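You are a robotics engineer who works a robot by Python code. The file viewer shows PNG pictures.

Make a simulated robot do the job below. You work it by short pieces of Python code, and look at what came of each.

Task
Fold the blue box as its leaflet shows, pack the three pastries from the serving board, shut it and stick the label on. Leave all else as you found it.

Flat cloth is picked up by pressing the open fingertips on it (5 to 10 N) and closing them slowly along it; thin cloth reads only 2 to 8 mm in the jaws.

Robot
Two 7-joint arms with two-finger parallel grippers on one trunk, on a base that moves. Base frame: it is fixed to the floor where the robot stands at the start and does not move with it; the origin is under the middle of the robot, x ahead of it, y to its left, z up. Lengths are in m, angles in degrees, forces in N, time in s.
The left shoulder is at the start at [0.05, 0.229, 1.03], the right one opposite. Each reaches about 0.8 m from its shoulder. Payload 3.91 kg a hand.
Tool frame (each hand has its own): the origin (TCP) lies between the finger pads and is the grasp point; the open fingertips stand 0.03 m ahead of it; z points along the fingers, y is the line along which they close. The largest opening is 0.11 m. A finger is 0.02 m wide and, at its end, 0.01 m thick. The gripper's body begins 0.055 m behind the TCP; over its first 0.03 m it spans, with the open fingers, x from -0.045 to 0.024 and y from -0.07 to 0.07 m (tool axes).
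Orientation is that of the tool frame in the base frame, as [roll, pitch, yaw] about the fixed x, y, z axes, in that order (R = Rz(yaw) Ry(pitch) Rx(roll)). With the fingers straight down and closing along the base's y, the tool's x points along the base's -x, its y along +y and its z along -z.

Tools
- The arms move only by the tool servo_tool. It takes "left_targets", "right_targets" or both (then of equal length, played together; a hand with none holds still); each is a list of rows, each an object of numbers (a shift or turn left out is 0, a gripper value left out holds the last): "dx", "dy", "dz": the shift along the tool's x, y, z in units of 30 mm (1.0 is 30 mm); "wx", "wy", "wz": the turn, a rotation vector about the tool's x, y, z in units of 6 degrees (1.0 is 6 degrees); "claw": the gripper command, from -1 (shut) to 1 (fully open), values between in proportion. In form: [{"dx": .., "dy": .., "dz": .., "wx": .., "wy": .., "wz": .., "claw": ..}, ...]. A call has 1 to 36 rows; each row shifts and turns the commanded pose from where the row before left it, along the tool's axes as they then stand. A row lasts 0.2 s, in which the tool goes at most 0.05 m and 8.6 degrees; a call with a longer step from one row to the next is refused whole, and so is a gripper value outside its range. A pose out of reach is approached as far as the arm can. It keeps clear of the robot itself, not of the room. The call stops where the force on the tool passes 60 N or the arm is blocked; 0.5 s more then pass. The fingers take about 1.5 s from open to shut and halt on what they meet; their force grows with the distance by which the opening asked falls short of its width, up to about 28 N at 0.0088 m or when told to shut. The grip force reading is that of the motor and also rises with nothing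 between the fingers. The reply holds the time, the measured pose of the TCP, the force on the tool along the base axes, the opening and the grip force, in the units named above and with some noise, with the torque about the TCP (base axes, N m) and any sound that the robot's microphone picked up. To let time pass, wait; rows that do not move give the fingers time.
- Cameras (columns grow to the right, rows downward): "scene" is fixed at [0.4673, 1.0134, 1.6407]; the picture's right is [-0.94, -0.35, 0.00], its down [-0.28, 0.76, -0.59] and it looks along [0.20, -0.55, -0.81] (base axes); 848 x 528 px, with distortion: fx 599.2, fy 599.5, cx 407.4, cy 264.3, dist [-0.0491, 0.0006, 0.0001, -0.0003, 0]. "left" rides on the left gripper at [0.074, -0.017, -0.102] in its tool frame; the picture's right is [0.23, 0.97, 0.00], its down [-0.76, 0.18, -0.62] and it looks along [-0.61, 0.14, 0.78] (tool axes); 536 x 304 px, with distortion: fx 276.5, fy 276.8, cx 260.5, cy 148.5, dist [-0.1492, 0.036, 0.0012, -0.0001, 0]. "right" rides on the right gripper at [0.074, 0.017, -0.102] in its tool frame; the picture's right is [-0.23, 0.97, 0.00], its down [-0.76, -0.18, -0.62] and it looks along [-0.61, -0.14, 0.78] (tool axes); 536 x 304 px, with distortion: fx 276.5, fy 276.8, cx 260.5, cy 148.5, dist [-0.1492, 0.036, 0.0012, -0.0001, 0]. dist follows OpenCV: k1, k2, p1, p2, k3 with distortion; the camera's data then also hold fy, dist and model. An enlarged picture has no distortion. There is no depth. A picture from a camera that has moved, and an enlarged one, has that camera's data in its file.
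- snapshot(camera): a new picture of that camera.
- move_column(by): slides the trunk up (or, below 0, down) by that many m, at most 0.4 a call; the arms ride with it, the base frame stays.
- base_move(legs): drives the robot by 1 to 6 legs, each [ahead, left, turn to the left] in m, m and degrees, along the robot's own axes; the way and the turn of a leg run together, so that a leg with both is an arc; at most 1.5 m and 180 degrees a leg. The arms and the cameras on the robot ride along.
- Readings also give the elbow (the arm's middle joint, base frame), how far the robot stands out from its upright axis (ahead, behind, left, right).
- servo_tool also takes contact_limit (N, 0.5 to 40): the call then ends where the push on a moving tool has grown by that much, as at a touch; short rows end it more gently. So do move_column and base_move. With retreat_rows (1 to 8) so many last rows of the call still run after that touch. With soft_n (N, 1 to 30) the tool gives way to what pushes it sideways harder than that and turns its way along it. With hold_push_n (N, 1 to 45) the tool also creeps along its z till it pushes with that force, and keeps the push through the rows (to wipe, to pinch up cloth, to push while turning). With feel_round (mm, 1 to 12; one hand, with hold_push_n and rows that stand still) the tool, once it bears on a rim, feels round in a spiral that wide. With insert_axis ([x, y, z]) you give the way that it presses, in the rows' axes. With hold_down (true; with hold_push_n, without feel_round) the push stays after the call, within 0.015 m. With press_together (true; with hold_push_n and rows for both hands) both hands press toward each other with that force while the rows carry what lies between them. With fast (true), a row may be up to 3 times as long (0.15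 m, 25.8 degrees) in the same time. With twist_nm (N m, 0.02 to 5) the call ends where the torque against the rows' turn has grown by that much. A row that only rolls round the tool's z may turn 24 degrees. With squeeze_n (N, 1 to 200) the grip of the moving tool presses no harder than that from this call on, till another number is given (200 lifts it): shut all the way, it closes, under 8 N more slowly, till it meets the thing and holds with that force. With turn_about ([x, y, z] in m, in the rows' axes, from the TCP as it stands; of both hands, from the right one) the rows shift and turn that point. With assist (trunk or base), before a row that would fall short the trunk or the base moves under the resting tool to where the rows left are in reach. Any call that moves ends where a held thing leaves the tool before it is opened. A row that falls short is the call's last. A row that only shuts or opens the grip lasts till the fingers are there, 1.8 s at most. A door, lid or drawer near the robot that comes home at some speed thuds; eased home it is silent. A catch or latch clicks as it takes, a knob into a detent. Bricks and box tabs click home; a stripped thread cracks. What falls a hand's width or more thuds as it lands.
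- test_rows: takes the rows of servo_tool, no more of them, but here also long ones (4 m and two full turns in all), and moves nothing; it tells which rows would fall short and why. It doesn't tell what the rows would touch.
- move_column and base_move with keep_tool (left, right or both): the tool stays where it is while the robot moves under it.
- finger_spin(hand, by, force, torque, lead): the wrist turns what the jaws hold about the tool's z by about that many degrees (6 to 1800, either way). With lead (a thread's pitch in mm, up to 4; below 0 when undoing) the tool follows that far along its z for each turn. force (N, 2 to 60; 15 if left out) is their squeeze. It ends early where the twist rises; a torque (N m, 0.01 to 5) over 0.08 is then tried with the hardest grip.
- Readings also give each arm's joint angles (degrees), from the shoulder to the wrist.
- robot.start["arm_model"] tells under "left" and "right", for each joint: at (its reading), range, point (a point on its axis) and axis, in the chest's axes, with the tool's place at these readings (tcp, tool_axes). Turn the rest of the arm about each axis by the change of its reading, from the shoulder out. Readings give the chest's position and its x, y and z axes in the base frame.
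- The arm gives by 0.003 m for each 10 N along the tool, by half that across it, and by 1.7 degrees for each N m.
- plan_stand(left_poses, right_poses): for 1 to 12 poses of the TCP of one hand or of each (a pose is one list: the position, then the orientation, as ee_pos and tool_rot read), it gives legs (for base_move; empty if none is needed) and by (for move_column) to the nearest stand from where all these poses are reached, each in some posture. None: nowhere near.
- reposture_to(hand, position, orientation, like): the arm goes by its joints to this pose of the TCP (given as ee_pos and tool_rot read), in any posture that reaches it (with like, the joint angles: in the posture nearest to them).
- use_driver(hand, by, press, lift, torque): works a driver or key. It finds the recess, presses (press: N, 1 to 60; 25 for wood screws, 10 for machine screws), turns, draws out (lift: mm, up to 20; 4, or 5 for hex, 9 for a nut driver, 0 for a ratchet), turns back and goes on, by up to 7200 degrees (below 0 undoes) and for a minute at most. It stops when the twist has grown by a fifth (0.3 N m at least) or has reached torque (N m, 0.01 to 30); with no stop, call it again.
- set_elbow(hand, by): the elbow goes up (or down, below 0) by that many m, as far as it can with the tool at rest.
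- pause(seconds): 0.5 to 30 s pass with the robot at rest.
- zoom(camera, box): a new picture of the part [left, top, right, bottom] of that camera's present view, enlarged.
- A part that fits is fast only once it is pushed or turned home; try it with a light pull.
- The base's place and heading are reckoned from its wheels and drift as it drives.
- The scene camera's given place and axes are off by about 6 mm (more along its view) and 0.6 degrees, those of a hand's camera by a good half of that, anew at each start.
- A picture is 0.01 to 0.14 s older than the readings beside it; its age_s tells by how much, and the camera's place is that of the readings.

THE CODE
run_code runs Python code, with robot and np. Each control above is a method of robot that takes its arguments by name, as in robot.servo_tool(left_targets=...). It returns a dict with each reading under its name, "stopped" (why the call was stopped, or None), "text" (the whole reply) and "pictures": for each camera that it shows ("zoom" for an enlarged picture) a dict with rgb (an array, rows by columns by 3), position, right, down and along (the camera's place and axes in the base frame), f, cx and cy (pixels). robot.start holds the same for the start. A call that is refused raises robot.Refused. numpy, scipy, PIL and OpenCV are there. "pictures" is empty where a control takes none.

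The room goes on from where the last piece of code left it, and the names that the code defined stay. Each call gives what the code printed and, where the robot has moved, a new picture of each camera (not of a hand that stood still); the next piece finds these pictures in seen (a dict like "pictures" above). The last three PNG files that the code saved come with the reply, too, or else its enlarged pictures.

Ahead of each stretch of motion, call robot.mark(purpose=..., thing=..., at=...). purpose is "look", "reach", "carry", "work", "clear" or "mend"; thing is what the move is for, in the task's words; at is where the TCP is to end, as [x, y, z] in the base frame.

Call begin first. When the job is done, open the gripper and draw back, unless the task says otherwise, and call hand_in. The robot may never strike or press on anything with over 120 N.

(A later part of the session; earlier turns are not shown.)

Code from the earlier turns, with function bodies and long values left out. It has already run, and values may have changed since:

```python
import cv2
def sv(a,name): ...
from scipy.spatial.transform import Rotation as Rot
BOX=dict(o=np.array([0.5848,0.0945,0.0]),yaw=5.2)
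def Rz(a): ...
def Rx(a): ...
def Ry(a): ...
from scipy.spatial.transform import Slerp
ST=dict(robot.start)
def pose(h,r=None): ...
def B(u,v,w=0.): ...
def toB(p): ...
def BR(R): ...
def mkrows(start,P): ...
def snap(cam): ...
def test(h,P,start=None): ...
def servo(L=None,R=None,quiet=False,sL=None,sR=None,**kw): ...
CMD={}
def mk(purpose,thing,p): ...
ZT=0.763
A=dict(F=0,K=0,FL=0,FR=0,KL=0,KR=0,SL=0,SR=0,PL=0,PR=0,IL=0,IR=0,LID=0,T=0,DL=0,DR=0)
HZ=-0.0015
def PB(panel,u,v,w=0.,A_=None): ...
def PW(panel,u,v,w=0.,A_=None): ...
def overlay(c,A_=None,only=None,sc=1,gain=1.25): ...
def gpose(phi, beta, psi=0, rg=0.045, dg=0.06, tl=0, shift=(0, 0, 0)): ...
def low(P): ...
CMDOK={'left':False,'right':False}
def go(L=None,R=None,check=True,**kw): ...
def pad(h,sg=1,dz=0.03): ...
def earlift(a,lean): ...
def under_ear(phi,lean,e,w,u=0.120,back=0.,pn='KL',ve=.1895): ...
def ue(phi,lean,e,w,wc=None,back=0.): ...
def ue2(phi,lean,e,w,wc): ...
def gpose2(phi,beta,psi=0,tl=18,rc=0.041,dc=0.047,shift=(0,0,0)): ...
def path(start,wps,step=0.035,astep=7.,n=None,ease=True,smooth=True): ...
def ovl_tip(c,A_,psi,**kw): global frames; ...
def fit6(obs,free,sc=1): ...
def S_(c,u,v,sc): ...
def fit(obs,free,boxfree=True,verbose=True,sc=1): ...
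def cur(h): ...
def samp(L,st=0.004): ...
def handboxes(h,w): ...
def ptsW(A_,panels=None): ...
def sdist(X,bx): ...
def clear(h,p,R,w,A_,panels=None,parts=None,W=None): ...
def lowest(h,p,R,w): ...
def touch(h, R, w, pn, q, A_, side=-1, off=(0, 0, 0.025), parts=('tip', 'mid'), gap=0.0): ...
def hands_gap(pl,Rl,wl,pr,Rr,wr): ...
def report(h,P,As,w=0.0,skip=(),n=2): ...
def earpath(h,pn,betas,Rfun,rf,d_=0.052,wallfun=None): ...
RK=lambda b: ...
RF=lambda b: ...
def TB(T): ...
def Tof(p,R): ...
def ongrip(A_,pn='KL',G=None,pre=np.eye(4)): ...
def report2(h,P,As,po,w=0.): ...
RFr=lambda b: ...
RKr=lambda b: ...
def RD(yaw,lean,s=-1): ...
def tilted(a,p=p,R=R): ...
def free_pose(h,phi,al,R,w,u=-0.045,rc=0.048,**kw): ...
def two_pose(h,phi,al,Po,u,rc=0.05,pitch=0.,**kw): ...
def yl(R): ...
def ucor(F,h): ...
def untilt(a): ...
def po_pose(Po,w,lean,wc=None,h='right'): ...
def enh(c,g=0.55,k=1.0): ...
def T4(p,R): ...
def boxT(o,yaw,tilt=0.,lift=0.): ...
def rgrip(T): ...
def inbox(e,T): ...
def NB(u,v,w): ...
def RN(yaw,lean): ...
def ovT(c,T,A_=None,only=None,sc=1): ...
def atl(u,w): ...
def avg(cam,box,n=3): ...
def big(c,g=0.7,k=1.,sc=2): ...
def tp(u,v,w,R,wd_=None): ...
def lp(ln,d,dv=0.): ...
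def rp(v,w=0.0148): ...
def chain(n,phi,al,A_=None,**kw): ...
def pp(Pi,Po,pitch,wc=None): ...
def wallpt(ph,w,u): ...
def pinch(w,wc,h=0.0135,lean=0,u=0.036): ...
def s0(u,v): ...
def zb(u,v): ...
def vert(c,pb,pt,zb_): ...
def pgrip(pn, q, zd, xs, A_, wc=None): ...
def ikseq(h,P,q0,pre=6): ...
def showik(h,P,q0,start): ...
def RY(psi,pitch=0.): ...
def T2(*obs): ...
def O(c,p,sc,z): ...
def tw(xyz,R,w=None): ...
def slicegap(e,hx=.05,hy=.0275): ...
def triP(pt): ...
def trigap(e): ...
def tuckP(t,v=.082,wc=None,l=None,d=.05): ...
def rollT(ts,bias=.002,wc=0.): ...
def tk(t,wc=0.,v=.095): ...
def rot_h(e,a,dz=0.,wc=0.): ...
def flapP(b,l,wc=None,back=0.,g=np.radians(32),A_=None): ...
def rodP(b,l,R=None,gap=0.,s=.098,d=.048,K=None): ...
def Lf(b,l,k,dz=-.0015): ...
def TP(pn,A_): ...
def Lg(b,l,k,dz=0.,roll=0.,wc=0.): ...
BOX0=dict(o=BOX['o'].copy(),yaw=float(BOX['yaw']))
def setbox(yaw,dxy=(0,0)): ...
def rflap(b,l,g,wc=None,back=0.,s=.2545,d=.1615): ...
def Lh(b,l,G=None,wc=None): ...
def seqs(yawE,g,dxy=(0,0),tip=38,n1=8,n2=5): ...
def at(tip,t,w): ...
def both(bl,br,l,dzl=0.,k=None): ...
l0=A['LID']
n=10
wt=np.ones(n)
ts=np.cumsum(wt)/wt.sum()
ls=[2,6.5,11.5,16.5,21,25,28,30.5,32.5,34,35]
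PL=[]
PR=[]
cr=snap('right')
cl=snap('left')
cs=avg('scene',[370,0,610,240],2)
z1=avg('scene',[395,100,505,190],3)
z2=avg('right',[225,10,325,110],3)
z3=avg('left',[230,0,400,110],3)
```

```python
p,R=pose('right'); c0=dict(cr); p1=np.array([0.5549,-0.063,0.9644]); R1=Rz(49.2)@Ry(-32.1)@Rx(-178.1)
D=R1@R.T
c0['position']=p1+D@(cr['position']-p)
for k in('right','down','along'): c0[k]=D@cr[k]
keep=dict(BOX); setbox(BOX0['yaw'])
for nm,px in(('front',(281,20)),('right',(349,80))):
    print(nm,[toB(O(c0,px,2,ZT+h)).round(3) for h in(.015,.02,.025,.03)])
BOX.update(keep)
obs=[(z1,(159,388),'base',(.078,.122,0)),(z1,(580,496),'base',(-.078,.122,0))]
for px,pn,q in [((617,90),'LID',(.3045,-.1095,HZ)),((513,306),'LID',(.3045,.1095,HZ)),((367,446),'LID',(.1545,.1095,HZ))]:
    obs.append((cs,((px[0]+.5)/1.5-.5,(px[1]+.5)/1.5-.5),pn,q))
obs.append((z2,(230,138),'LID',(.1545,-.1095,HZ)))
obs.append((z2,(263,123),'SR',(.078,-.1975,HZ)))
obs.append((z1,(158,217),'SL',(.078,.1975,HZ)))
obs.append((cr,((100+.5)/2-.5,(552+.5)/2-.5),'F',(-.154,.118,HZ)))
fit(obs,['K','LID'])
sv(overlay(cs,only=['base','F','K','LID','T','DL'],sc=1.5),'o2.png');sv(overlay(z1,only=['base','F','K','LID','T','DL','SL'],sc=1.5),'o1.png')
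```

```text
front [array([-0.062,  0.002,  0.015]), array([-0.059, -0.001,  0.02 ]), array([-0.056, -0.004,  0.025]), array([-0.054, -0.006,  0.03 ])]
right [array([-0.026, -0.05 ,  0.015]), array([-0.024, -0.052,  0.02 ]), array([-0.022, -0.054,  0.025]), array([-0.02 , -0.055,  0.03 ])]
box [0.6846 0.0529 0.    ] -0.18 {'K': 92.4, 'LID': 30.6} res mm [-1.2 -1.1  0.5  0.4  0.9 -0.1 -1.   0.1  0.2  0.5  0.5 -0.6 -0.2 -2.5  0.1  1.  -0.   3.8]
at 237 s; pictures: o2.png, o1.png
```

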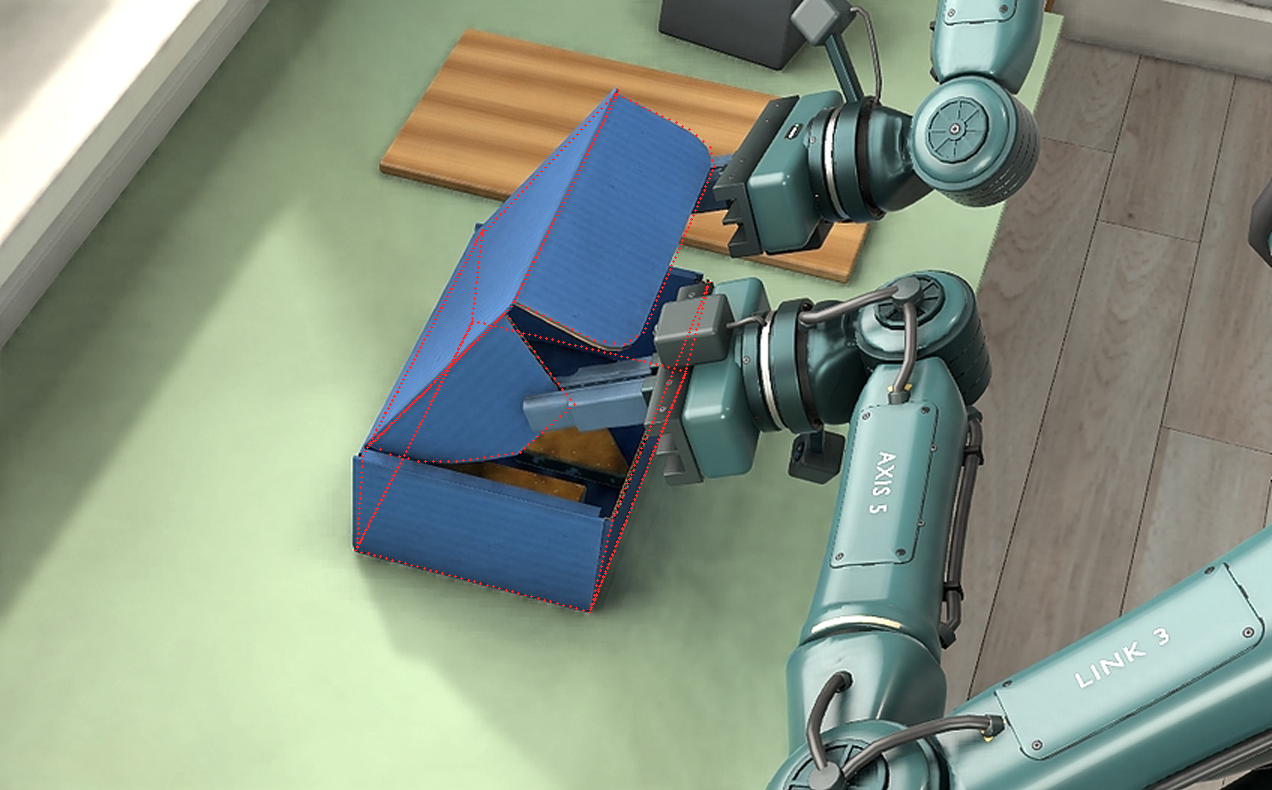

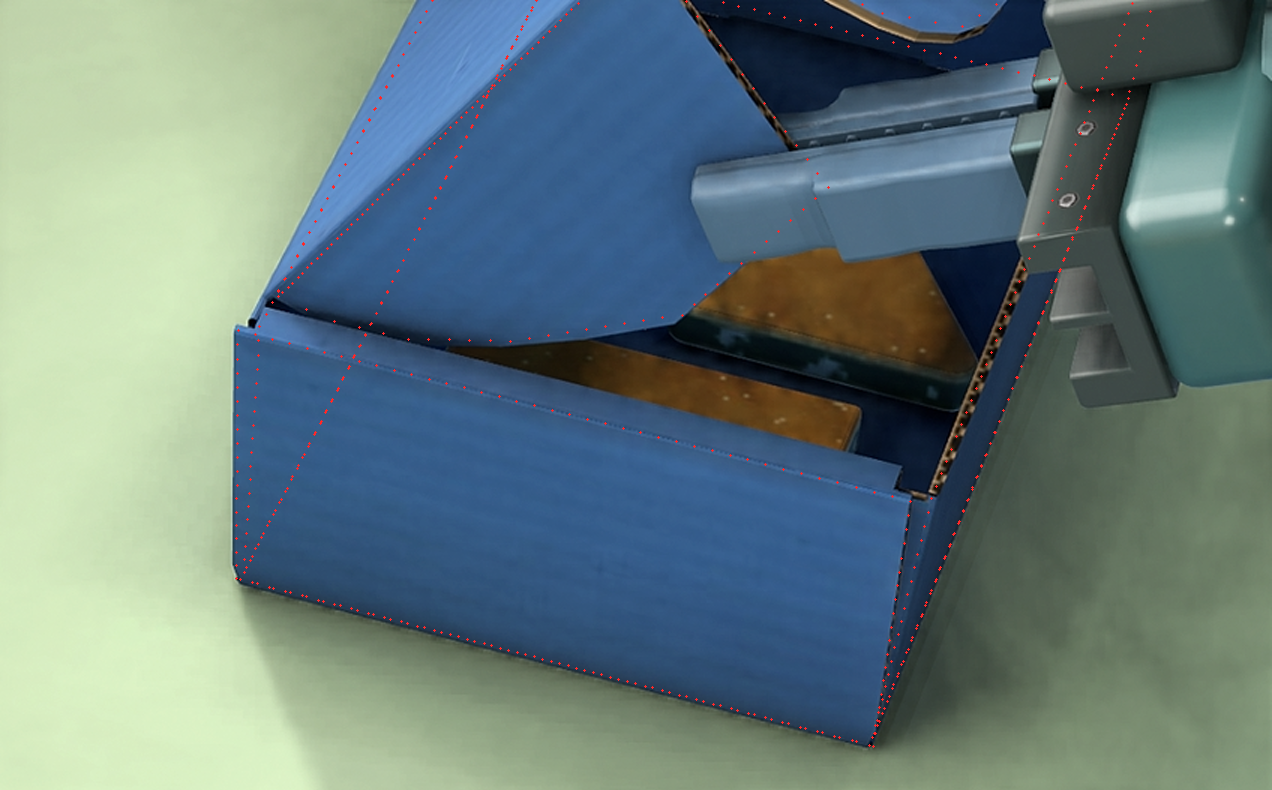

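```python
print(A)
def lidP(l,s=.128,v=0.,w=.06,gap=0.,R=None,K=None):
    A_=dict(A,LID=l,K=K or A['K']); R=BR(RY(-180)) if R is None else R
    return (touch('right',R,w,'LID',(.1545+s,v,HZ),A_,off=(-.008,0,.028),gap=gap,parts=('tip',)),R,w)
p0,R0=CMD['right']; dm=p0-pose('right')[0]
Rt=BR(RY(-180)); sl=Slerp([0,1],Rot.from_matrix([R0,Rt]))
def at(uvw,t,w): 
    R=sl(t).as_matrix(); return (B(*uvw)-R[:,2]*.03,R,w)
t0=toB(p0+R0[:,2]*.03); print(t0)
vb=BR(np.eye(3))[:,1]
E=lidP(A['LID'],gap=.0008); print(toB(E[0]+E[1][:,2]*.03))
P1=[(p0-vb*.002,R0,.016)]
W=[(p0-vb*.007-R0[:,2]*.036,R0,.026),at((-.088,-.122,.172),.22,.026),at((-.085,-.125,.215),.45,.03),at((-.035,-.075,.238),.75,.06),at((.018,-.005,.215),1,.06),E]
PR=P1+path(P1[0],W,step=.025,astep=7)
A_=dict(A,DR=90)
for e in PR: print(toB(e[0]+e[1][:,2]*.03).round(3),e[2],clear('right',e[0],e[1],e[2],A_)[:2],hands_gap(*pose('left'),.002,e[0],e[1],e[2]))
test('right',PR,CMD['right'])
for q in ikseq('right',PR,ST['right_joint angles'])[::3]: print(q[0].round(),round(q[1],1))
```

```text
{'F': 86.20596539957559, 'K': 92.44486550652056, 'FL': 90, 'FR': 90, 'KL': 90, 'KR': 90, 'SL': 90, 'SR': 90, 'PL': 85, 'PR': 90, 'IL': 95, 'IR': 90, 'LID': 30.60750020959769, 'T': 72.15685977448975, 'DL': 97, 'DR': 98}
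[-0.0237 -0.1057  0.1313]
[ 0.0158 -0.      0.1838]
[-0.024 -0.108  0.131] 0.016 [(np.float64(0.0029), 'DR', 'mid+'), (np.float64(0.0029), 'DR', 'tip+')] (np.float64(0.073), 'rail')
[-0.036 -0.108  0.136] 0.026 [(np.float64(0.0093), 'DR', 'tip+'), (np.float64(0.0098), 'T', 'fb-')] (np.float64(0.074), 'rail')
[-0.057 -0.111  0.147] 0.026 [(np.float64(0.0098), 'T', 'mid-'), (np.float64(0.0151), 'DR', 'tip-')] (np.float64(0.078), 'rail')
[-0.076 -0.116  0.157] 0.026 [(np.float64(0.0108), 'T', 'mid-'), (np.float64(0.0109), 'T', 'tip-')] (np.float64(0.086), 'rail')
[-0.088 -0.122  0.171] 0.026 [(np.float64(0.0094), 'T', 'tip-'), (np.float64(0.0231), 'T', 'mid-')] (np.float64(0.096), 'rail')
[-0.088 -0.124  0.19 ] 0.03 [(np.float64(0.014), 'T', 'tip-'), (np.float64(0.034), 'T', 'mid-')] (np.float64(0.103), 'rail')
[-0.086 -0.125  0.21 ] 0.03 [(np.float64(0.0276), 'T', 'tip-'), (np.float64(0.0481), 'T', 'mid-')] (np.float64(0.113), 'rail')
[-0.079 -0.121  0.222] 0.06 [(np.float64(0.0347), 'T', 'tip-'), (np.float64(0.0557), 'T', 'mid-')] (np.float64(0.12), 'rail')
[-0.065 -0.107  0.231] 0.06 [(np.float64(0.04), 'T', 'tip-'), (np.float64(0.0517), 'T', 'tip+')] (np.float64(0.117), 'tip-')
[-0.05  -0.092  0.236] 0.06 [(np.float64(0.0418), 'T', 'tip-'), (np.float64(0.0449), 'T', 'tip+')] (np.float64(0.108), 'tip-')
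[-0.035 -0.075  0.238] 0.06 [(np.float64(0.0405), 'T', 'tip-'), (np.float64(0.0408), 'T', 'tip+')] (np.float64(0.101), 'tip-')
[-0.02  -0.058  0.236] 0.06 [(np.float64(0.0349), 'LID', 'tip-'), (np.float64(0.0349), 'T', 'tip-')] (np.float64(0.096), 'tip-')
[-0.005 -0.041  0.233] 0.06 [(np.float64(0.0289), 'LID', 'tip-'), (np.float64(0.0289), 'T', 'tip-')] (np.float64(0.096), 'tip-')
[ 0.008 -0.024  0.227] 0.06 [(np.float64(0.0242), 'LID', 'tip+'), (np.float64(0.0242), 'T', 'tip+')] (np.float64(0.099), 'tip-')
[ 0.018 -0.006  0.217] 0.06 [(np.float64(0.021), 'LID', 'tip+'), (np.float64(0.021), 'T', 'tip+')] (np.float64(0.101), 'tip-')
[ 0.017 -0.001  0.194] 0.06 [(np.float64(0.0078), 'LID', 'tip+'), (np.float64(0.0078), 'LID', 'tip-')] (np.float64(0.083), 'tip-')
[0.016 0.    0.184] 0.06 [(np.float64(0.0009), 'LID', 'tip+'), (np.float64(0.0009), 'LID', 'tip-')] (np.float64(0.076), 'tip-')
right 17 every row is in reach
[ 108.   20. -142.  126. -164.   83.  142.] 0.0
[ 116.   25. -139.  138. -155.   83.  139.] 0.0
[ 134.   35. -133.  135. -117.   61.  109.] 0.0
[ 130.   30. -123.  112.  -83.   63.   78.] 0.0
[ 119.   18. -117.   86.  -68.   72.   61.] 0.0
[ 109.    7. -115.   64.  -62.   79.   51.] 0.0
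at 237 s; pictures: scene
```

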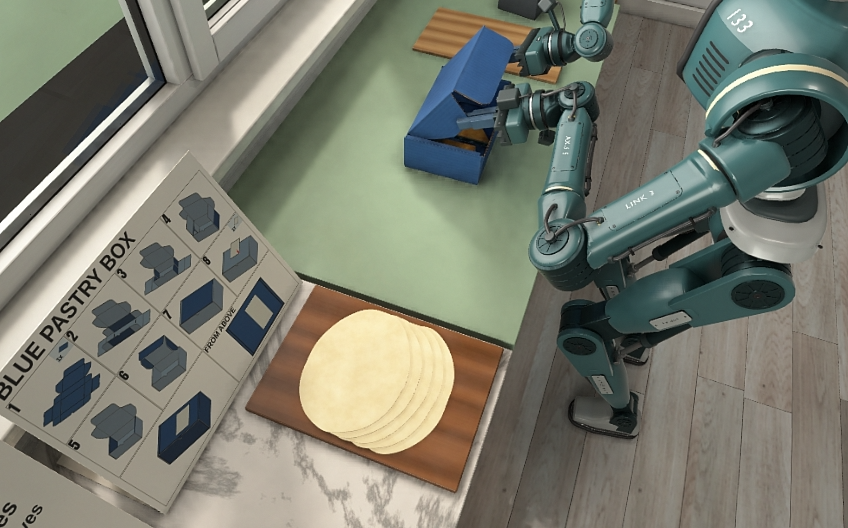

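```python
P1=[(p0-vb*.003,R0,.026),(p0-vb*.005-R0[:,2]*.006,R0,.026)]
mk('clear','right dust flap of the blue box',P1[-1][0])
r=servo(R=P1,sR=CMD['right'])
z2=avg('right',[205,10,345,130],2); sv(enh(z2,.6),'o2.png')
```

```text
t=237.5 stopped=None
 l tcp [0.6315 0.1565 0.9053] tipB [-0.026   0.1052  0.1303] rot [-172.0, 66.2, -167.9] F [0.1, -0.4, 2.8] T [0.14, -0.11, 0.01] w 0.0019 g 28.0 q [ 48  29 -79 121 -13 -92  85]
 r tcp [ 0.6304 -0.0542  0.9088] tipB [-0.0267 -0.109   0.1332] rot [-172.0, -64.8, -12.7] F [0.2, -0.1, -0.3] T [-0.06, 0.01, 0.02] w 0.0261 g 0.0 q [ 108   20 -142  127 -164   84  143]
 right joints allow a turn about the tool's z of: [30.0, -320.0] | stops so far: 1, the hardest at 73 N
  miss right [ 2.4  1.3 -0.7] mm 0.2 deg
at 238 s; pictures: scene, right, o2.png
```

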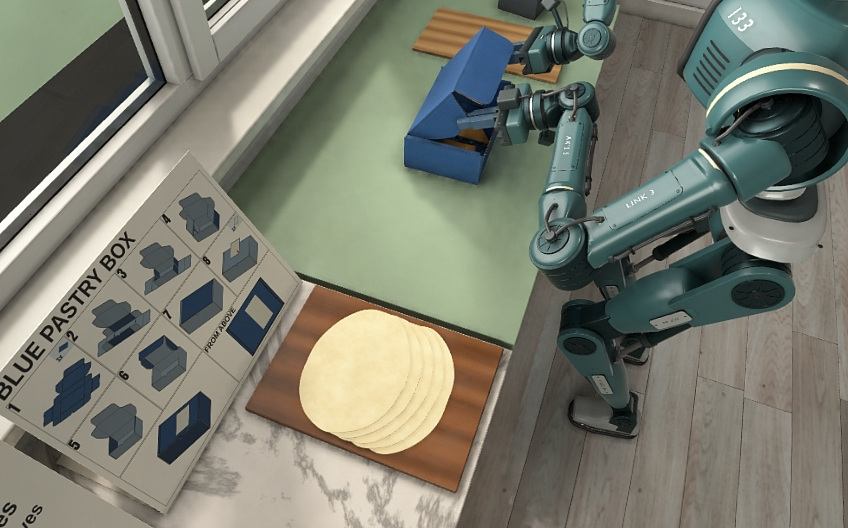

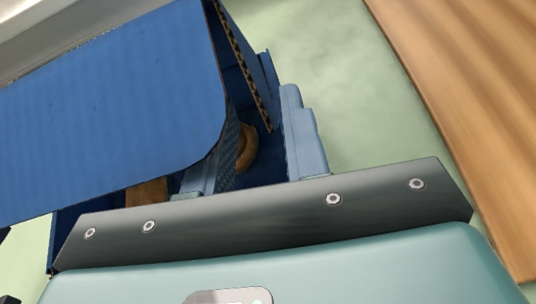

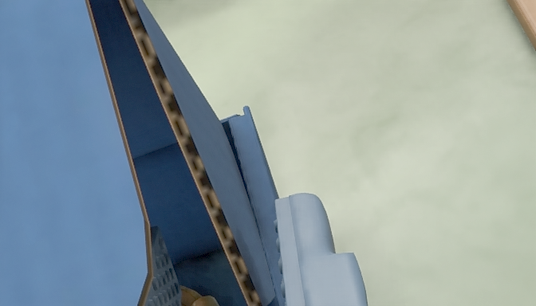

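```python
PR=path(CMD['right'],W,step=.025,astep=7)
print(min(clear('right',e[0],e[1],e[2],dict(A,DR=88))[0] for e in PR[:-1]))
mk('reach','lid of the blue box',PR[-1][0])
CMDOK['right']=True
t=robot.test_rows(right_targets=mkrows(CMD['right'],PR)); assert 'every row' in t['text'],t['text']
r=servo(R=PR,sR=CMD['right'])
cr=snap('right'); cs=avg('scene',[370,0,610,240],2)
sv(overlay(cr,only=['base','F','K','LID','T'],sc=2),'o1.png'); sv(overlay(cs,only=['base','F','K','LID','T','DL'],sc=1.5),'o2.png')
```

```text
(np.float64(0.0077), 'LID', 'tip+')
t=241.2 stopped=None
 l tcp [0.6315 0.1565 0.9053] tipB [-0.026   0.1052  0.1303] rot [-172.0, 66.2, -167.9] F [-0.2, 0.3, 2.3] T [0.12, -0.16, 0.0] w 0.0019 g 28.5 q [ 48  29 -79 121 -13 -93  85]
 r tcp [0.702  0.0544 0.9758] tipB [0.0175 0.0014 0.1828] rot [179.7, -0.2, -0.3] F [-0.5, -0.4, -0.2] T [-0.02, 0.01, 0.03] w 0.0603 g 0.0 q [ 106    7 -111   65  -68   80   53]
 right joints allow a turn about the tool's z of: [130.0, -220.0] | stops so far: 1, the hardest at 73 N
  miss right [ 1.6  1.6 -1. ] mm 0.4 deg
at 241 s; pictures: scene, right, o1.png, o2.png
```

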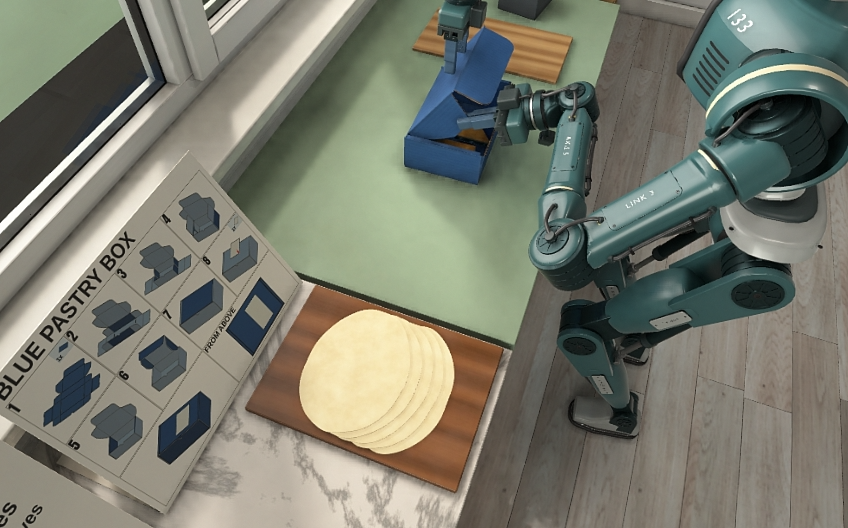

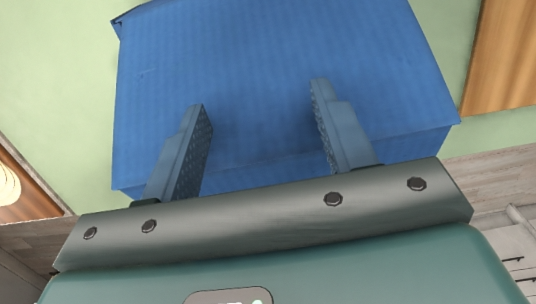

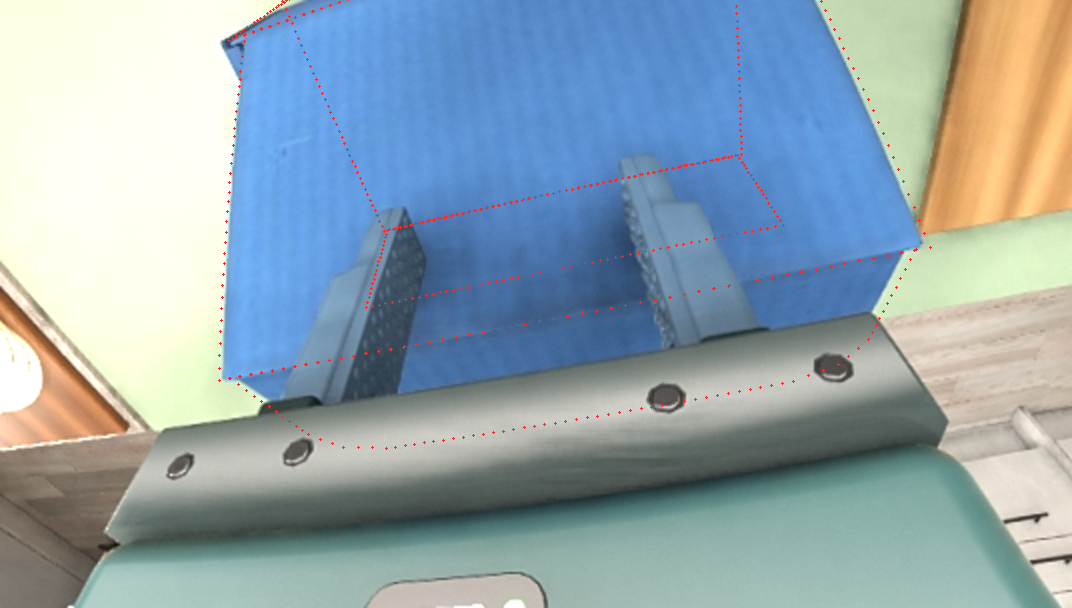

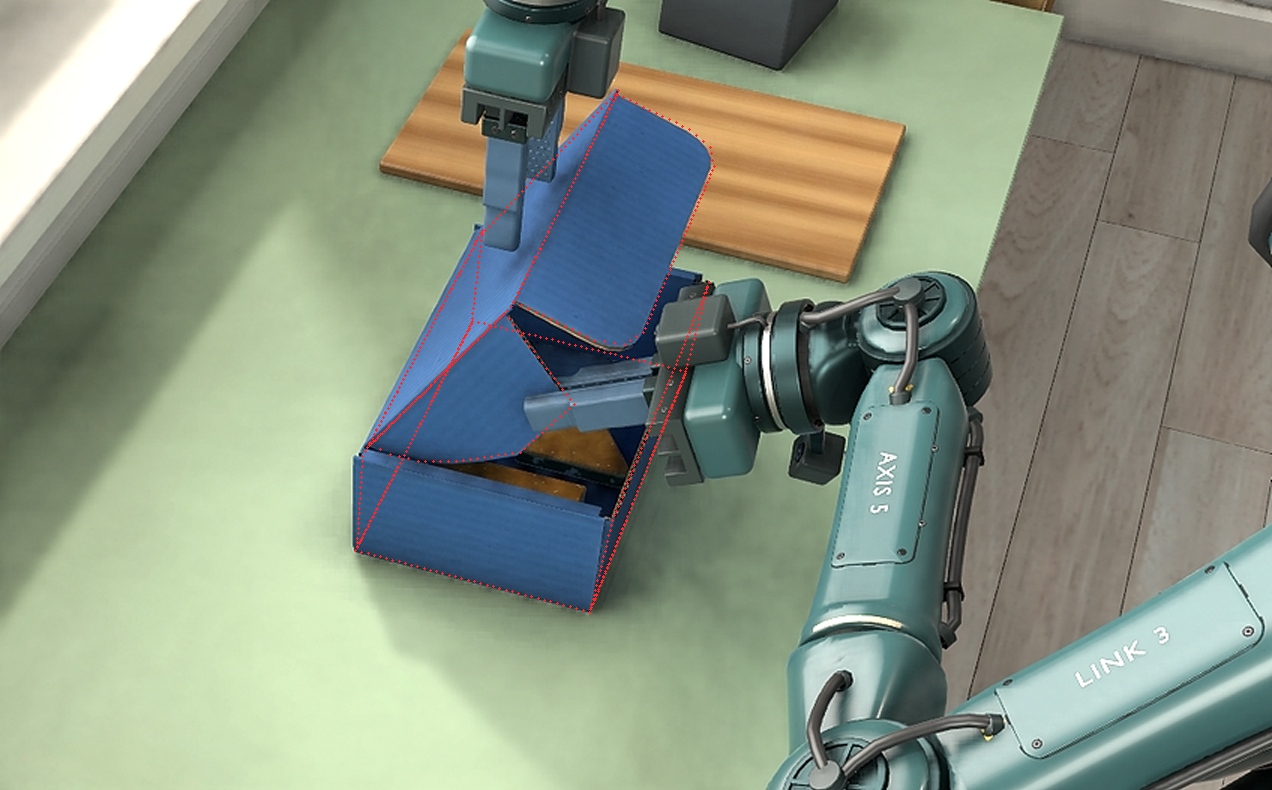

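```python
lam=lambda l:180-A['K']-l
LIDof=lambda lm:180-A['K']-lm
print(lam(A['LID']))
GLm=np.linalg.inv(TP('DL',A))@T4(*pose('left')); offL=CMD['left'][0]-pose('left')[0]
def Lf(l): M=TP('DL',dict(A,LID=l))@GLm; return (M[:3,3]+offL,M[:3,:3],0.)
lms=[55.5,53,50,47.5,46.5]
PL1=[Lf(LIDof(x)) for x in lms]; PR1=[lidP(LIDof(x),gap=-.0012) for x in lms]
RT=BR(RY(0,58))
def tuckL(lm,T,d=.04,v=.02,w=.05,gap=0.,R=None):
    R=RT if R is None else R; A_=dict(A,LID=LIDof(lm),T=T)
    return (touch('left',R,w,'T',(.3045+d,v,HZ),A_,off=(0,0,.028),gap=gap,parts=('tip',)),R,w)
p0,R0,_=PL1[-1]; vb=BR(np.eye(3))[:,1]
PLo=[(p0+vb*.003,R0,.024),(p0+vb*.005-R0[:,2]*.006,R0,.024)]
sl=Slerp([0,1],Rot.from_matrix([R0,RT]))
def at(uvw,t,w): 
    R=sl(t).as_matrix(); return (B(*uvw)-R[:,2]*.03,R,w)
print(toB(p0+R0[:,2]*.03), toB(tuckL(35,72,gap=.004)[0]+RT[:,2]*.03))
W=[(p0+vb*.007-R0[:,2]*.04,R0,.024),at((-.112,.106,.131),.1,.024),at((-.128,.075,.140),.5,.05),at((-.118,.04,.148),.85,.05),tuckL(35,72,gap=.004)]
PL2=path(PLo[-1][:2],W,step=.022,astep=6); n=len(PL2)
lm2=np.interp(np.arange(n),[0,n*.45,n-2,n-1],[46.5,46.5,35.5,35]); PR2=[lidP(LIDof(x),gap=-.0012) for x in lm2]
for e,f,x in zip(PL2,PR2,lm2):
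    print(round(x,1),toB(e[0]+e[1][:,2]*.03).round(3),e[2],[(float(a),b,c) for a,b,c in clear('left',e[0],e[1],e[2],dict(A,LID=LIDof(x),DL=88))[:2]],hands_gap(e[0],e[1],e[2],f[0],f[1],f[2])[0],round(lowest('left',*e)[0],3))
print([(float(a),b,c) for a,b,c in clear('left',*PL1[-1][:2],.024,dict(A,LID=LIDof(46.5))) if b!='DL'][:4])
PL3=[tuckL(x,T) for x,T in((35,80),(34.5,90),(34,100),(32.5,107),(31,108))]+[tuckL(x,108,d=d) for x,d in((28,.037),(25,.033),(22,.029))]
for e in PL3: print(toB(e[0]+e[1][:,2]*.03).round(3),[(float(a),b,c) for a,b,c in clear('left',*e,A,panels=['F','SL'])[:2]],round(lowest('left',*e)[0],3))
test('left',PL1+PLo+PL2+PL3,CMD['left']); test('right',PR1+PR2+[lidP(LIDof(x)) for x in(30,20,10,0)],CMD['right'])
for q in ikseq('left',PL1+PLo+PL2+PL3,ST['left_joint angles'])[::3]: print(q[0].round(),round(q[1],1))
```

```text
56.947634283881754
[-0.0336  0.1057  0.1117] [-0.0859  0.02    0.1454]
46.5 [-0.051  0.11   0.116] 0.024 [(0.0086, 'DL', 'tip+'), (0.0107, 'DL', 'tip-')] 0.073 0.052
46.5 [-0.071  0.11   0.121] 0.024 [(0.0135, 'T', 'mid-'), (0.017, 'T', 'tip-')] 0.082 0.057
46.5 [-0.092  0.109  0.125] 0.024 [(0.0154, 'T', 'tip-'), (0.0177, 'T', 'mid-')] 0.094 0.064
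46.5 [-0.112  0.106  0.131] 0.024 [(0.0173, 'T', 'tip-'), (0.0338, 'T', 'mid-')] 0.108 0.072
46.5 [-0.124  0.09   0.136] 0.05 [(0.0245, 'T', 'tip-'), (0.0394, 'T', 'tip+')] 0.109 0.088
44.9 [-0.128  0.071  0.141] 0.05 [(0.0254, 'T', 'tip-'), (0.0306, 'T', 'tip+')] 0.107 0.103
41.8 [-0.123  0.051  0.147] 0.05 [(0.0224, 'T', 'tip-'), (0.0231, 'T', 'tip+')] 0.097 0.117
38.6 [-0.113  0.034  0.148] 0.05 [(0.0155, 'T', 'tip-'), (0.0157, 'T', 'tip+')] 0.084 0.126
35.5 [-0.095  0.023  0.146] 0.05 [(0.0093, 'T', 'tip+'), (0.0093, 'T', 'tip-')] 0.06 0.129
35.0 [-0.086  0.02   0.145] 0.05 [(0.0042, 'T', 'tip+'), (0.0042, 'T', 'tip-')] 0.05 0.129
[(0.0105, 'T', 'fb-'), (0.0117, 'T', 'rail'), (0.0143, 'T', 'mid-'), (0.0241, 'IL', 'tip+')]
[-0.08   0.02   0.136] [(0.0516, 'F', 'tip+'), (0.0516, 'F', 'tip-')] 0.121
[-0.074  0.02   0.129] [(0.0441, 'F', 'tip+'), (0.0441, 'F', 'tip-')] 0.113
[-0.069  0.02   0.124] [(0.0398, 'F', 'tip+'), (0.0398, 'F', 'tip-')] 0.108
[-0.068  0.02   0.119] [(0.0348, 'F', 'tip+'), (0.0348, 'F', 'tip-')] 0.103
[-0.068  0.02   0.115] [(0.0307, 'F', 'tip+'), (0.0307, 'F', 'tip-')] 0.099
[-0.07  0.02  0.11] [(0.0259, 'F', 'tip+'), (0.0259, 'F', 'tip-')] 0.094
[-0.071  0.02   0.106] [(0.022, 'F', 'tip+'), (0.022, 'F', 'tip-')] 0.09
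[-0.073  0.02   0.103] [(0.0181, 'F', 'tip+'), (0.0181, 'F', 'tip-')] 0.087
left 25 every row is in reach
right 19 every row is in reach
[ 48.  29. -80. 121. -15. -92.  86.] 0.0
[ 45.  30. -85. 118. -29. -90.  92.] 0.0
[ 44.  31. -86. 119. -31. -90.  93.] 0.0
[ 41.  31. -89. 128. -35. -98.  90.] 0.0
[  41.   22.  -86.  133.  -25. -109.   80.] 0.0
[  45.   12.  -77.  124.  -11. -108.   73.] 0.0
[  45.   13.  -76.  119.  -10. -103.   74.] 0.0
[  44.   14.  -77.  117.  -11. -100.   75.] 0.0
[ 43.  14. -78. 117. -12. -99.  76.] 0.0
at 241 s; pictures: scene
```

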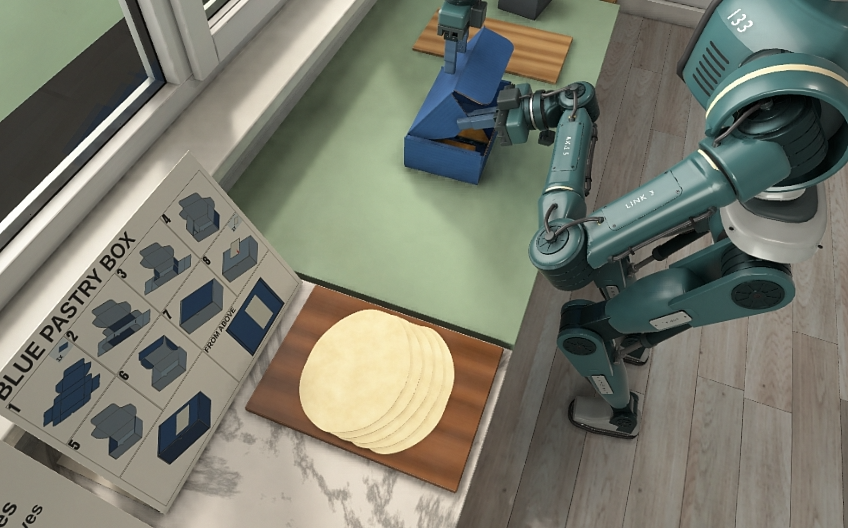

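```python
mk('work','lid of the blue box',PR1[-1][0])
r=servo(L=PL1,R=PR1,sL=CMD['left'],sR=CMD['right'])
assert r['stopped'] is None and np.linalg.norm(ST['right_ft_force'])<15
mk('clear','left dust flap of the blue box',PLo[-1][0])
r=servo(L=PLo,sL=CMD['left'])
A.update(LID=LIDof(46.5),DL=90,DR=90)
cr=snap('right'); cs=avg('scene',[370,0,610,240],2)
sv(overlay(cr,only=['base','F','K','LID','T'],sc=2),'o1.png'); sv(overlay(cs,only=['base','F','K','LID','T','DL'],sc=1.5),'o2.png')
```

```text
t=242.6 stopped=None
 l tcp [0.6225 0.1553 0.8817] tipB [-0.0332  0.1038  0.1119] rot [-162.4, 76.2, -159.1] F [1.2, -0.6, 0.8] T [0.12, -0.01, 0.05] w 0.0019 g 28.0 q [ 44  30 -85 118 -31 -89  92]
 r tcp [0.6802 0.0548 0.9617] tipB [-0.0042  0.0018  0.1687] rot [179.7, -0.4, -0.3] F [-0.8, -0.1, -0.5] T [0.01, -0.01, -0.02] w 0.0603 g 0.2 q [ 107    9 -113   72  -68   77   58]
 left joints allow a turn about the tool's z of: [320.0, -110.0] | right joints allow a turn about the tool's z of: [120.0, -230.0] | stops so far: 1, the hardest at 73 N
  miss left [ 0.4 -1.8  0.1] mm 0.3 deg
  miss right [ 0.   1.9 -0. ] mm 0.5 deg
t=243.5 stopped=None
 l tcp [0.6182 0.1605 0.8814] tipB [-0.0375  0.1089  0.1115] rot [-162.5, 76.1, -159.2] F [1.4, 0.4, -0.3] T [-0.01, 0.01, -0.01] w 0.0239 g 0.1 q [ 43  31 -85 119 -31 -89  92]
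 r tcp [0.6809 0.0548 0.9621] tipB [-0.0035  0.0018  0.1691] rot [179.8, -0.4, -0.3] F [1.2, -0.2, 1.2] T [0.04, -0.05, -0.02] w 0.0603 g 0.0 q [ 107    9 -113   72  -68   77   57]
 left joints allow a turn about the tool's z of: [320.0, -110.0] | stops so far: 1, the hardest at 73 N
  miss left [ 1.9 -1.3 -1.5] mm 0.4 deg
at 243 s; pictures: scene, right, left, o1.png, o2.png
```

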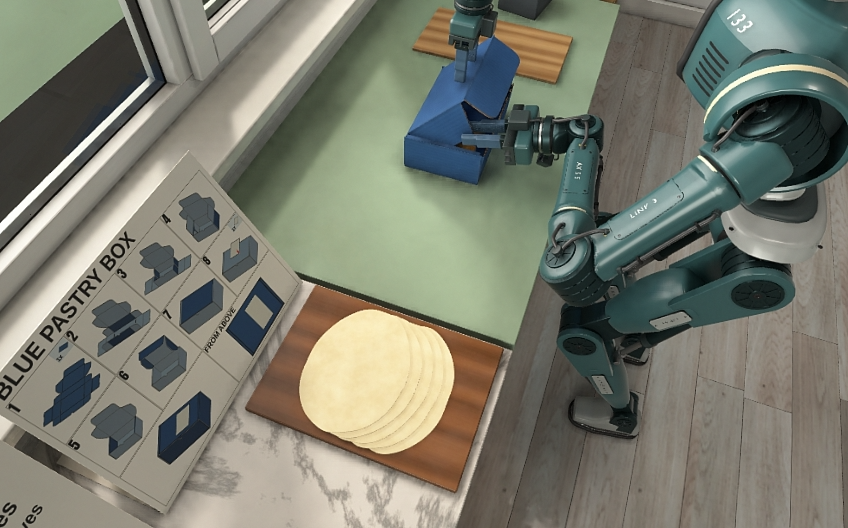

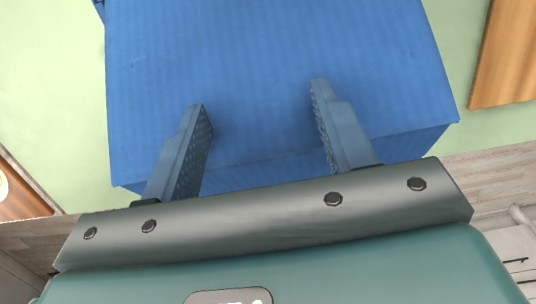

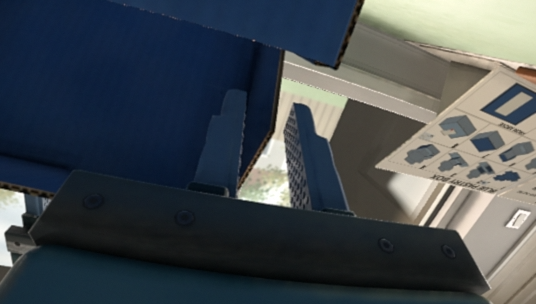

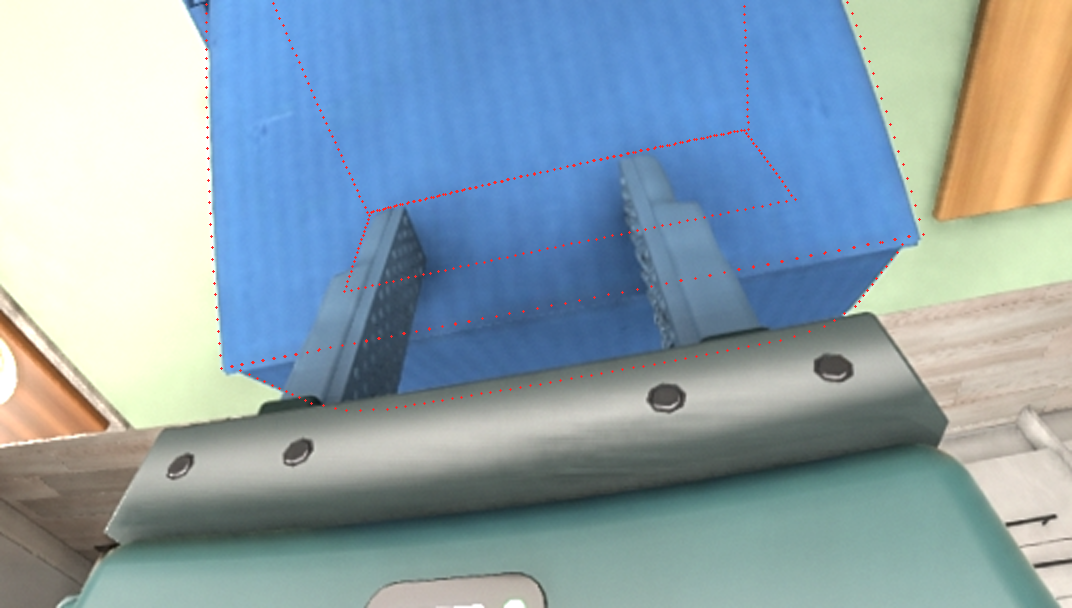

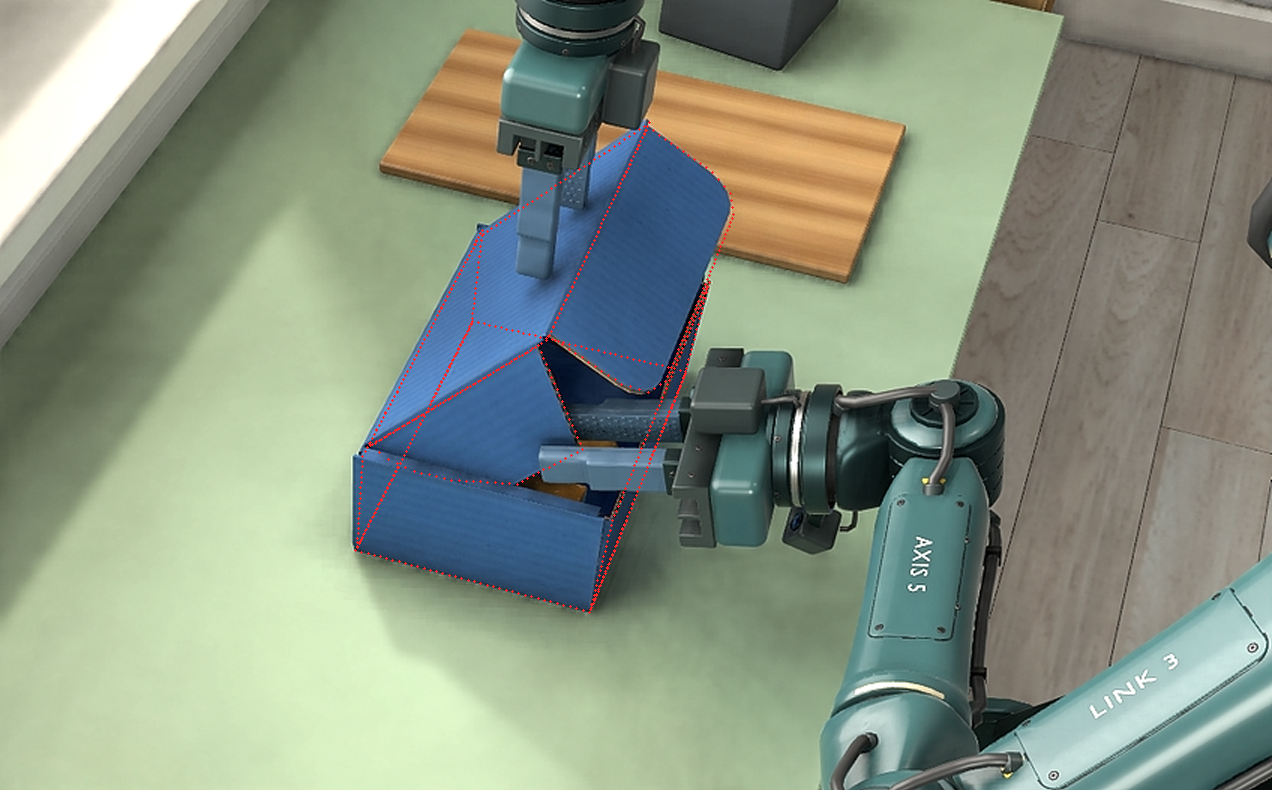

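```python
mk('reach','front tuck flap of the blue box',PL2[-1][0])
r=servo(L=PL2,R=PR2,sL=CMD['left'],sR=CMD['right'])
A.update(LID=LIDof(35))
cl=snap('left'); cs=avg('scene',[370,0,610,240],2)
sv(overlay(cl,only=['base','F','LID','T'],sc=2,gain=1.6),'o1.png'); sv(overlay(cs,only=['base','F','K','LID','T','DL'],sc=1.5),'o2.png')
```

```text
t=246.0 stopped=None
 l tcp [0.5722 0.0732 0.926 ] tipB [-0.087   0.0198  0.1471] rot [-179.1, 57.9, -179.4] F [-2.0, 1.1, 0.3] T [-0.01, 0.03, 0.08] w 0.0500 g 0.0 q [  41   11  -73  122  -13 -106   69]
 r tcp [0.6639 0.0544 0.9437] tipB [-0.0205  0.0014  0.1507] rot [179.8, -0.4, -0.3] F [1.4, 0.1, 3.7] T [-0.02, 0.04, 0.0] w 0.0603 g 0.0 q [ 106   11 -114   78  -70   74   61]
 left joints allow a turn about the tool's z of: [320.0, -90.0] | right joints allow a turn about the tool's z of: [130.0, -230.0] | stops so far: 1, the hardest at 73 N
  miss left [-1.1 -0.   1.7] mm 0.5 deg
  miss right [0.9 1.5 1.1] mm 0.5 deg
at 246 s; pictures: scene, right, left, o1.png, o2.png
```

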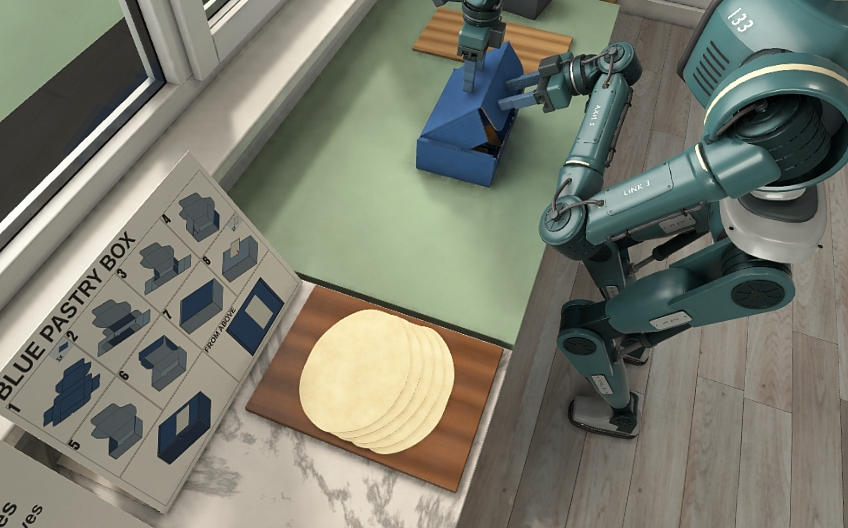

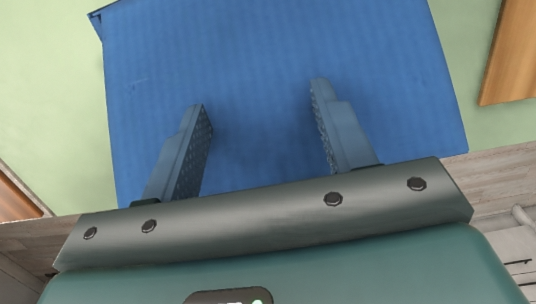

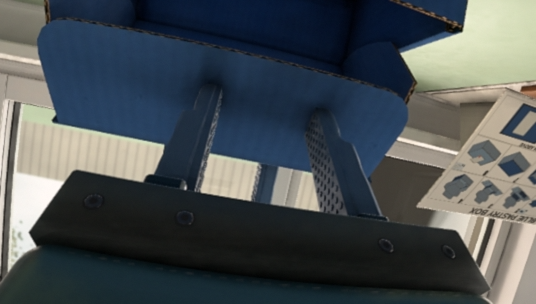

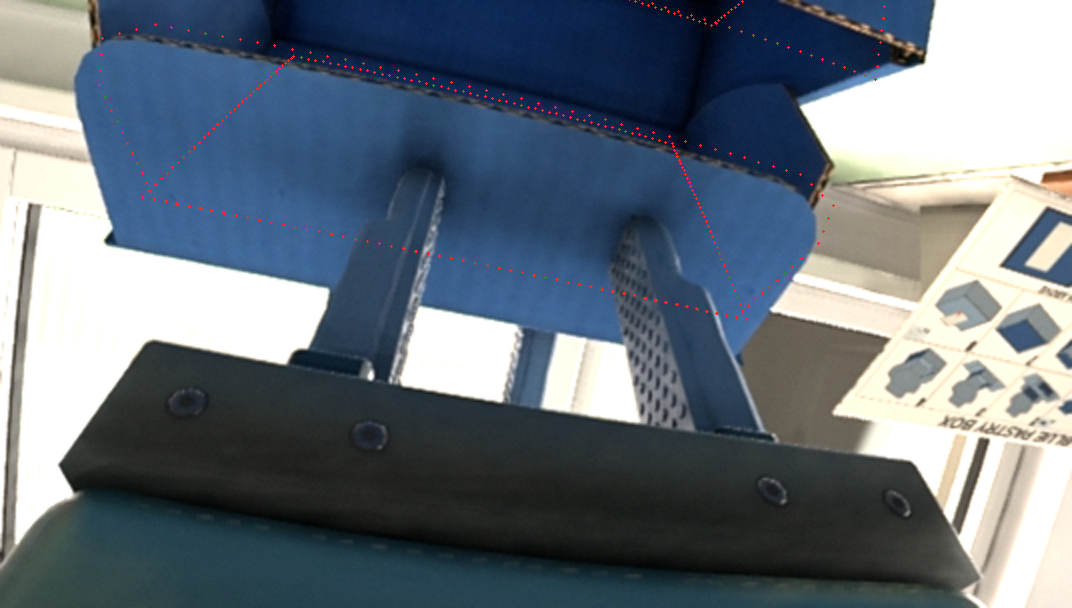

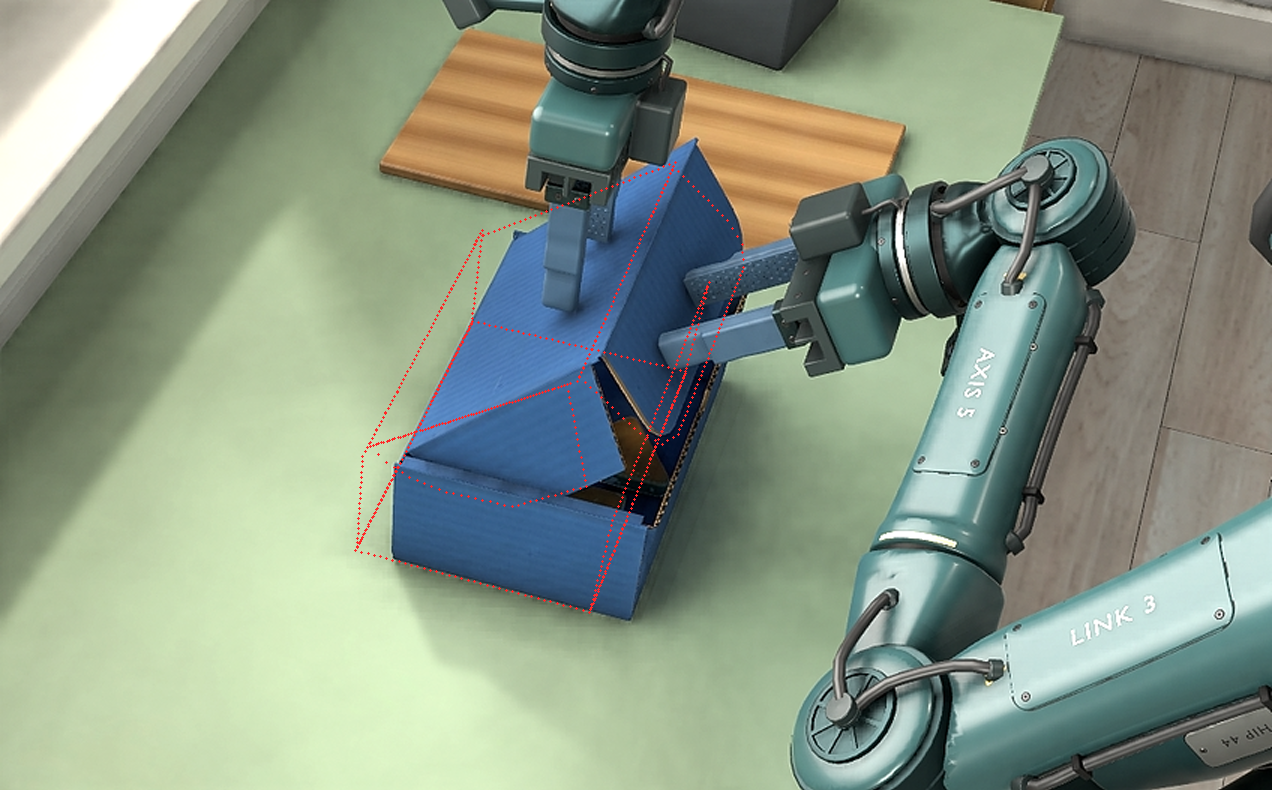

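```python
z1=avg('scene',[405,100,525,195],3); z3=avg('left',[310,0,480,120],3); z4=avg('left',[10,0,180,100],3)
sv(cv2.resize(enh(z1,.75),None,fx=1.5,fy=1.5,interpolation=cv2.INTER_CUBIC).clip(0,255),'o1.png'); sv(big(z3,.5),'o2.png'); sv(big(z4,.5),'o3.png')
```

```text
at 246 s; pictures: o1.png, o2.png, o3.png
```

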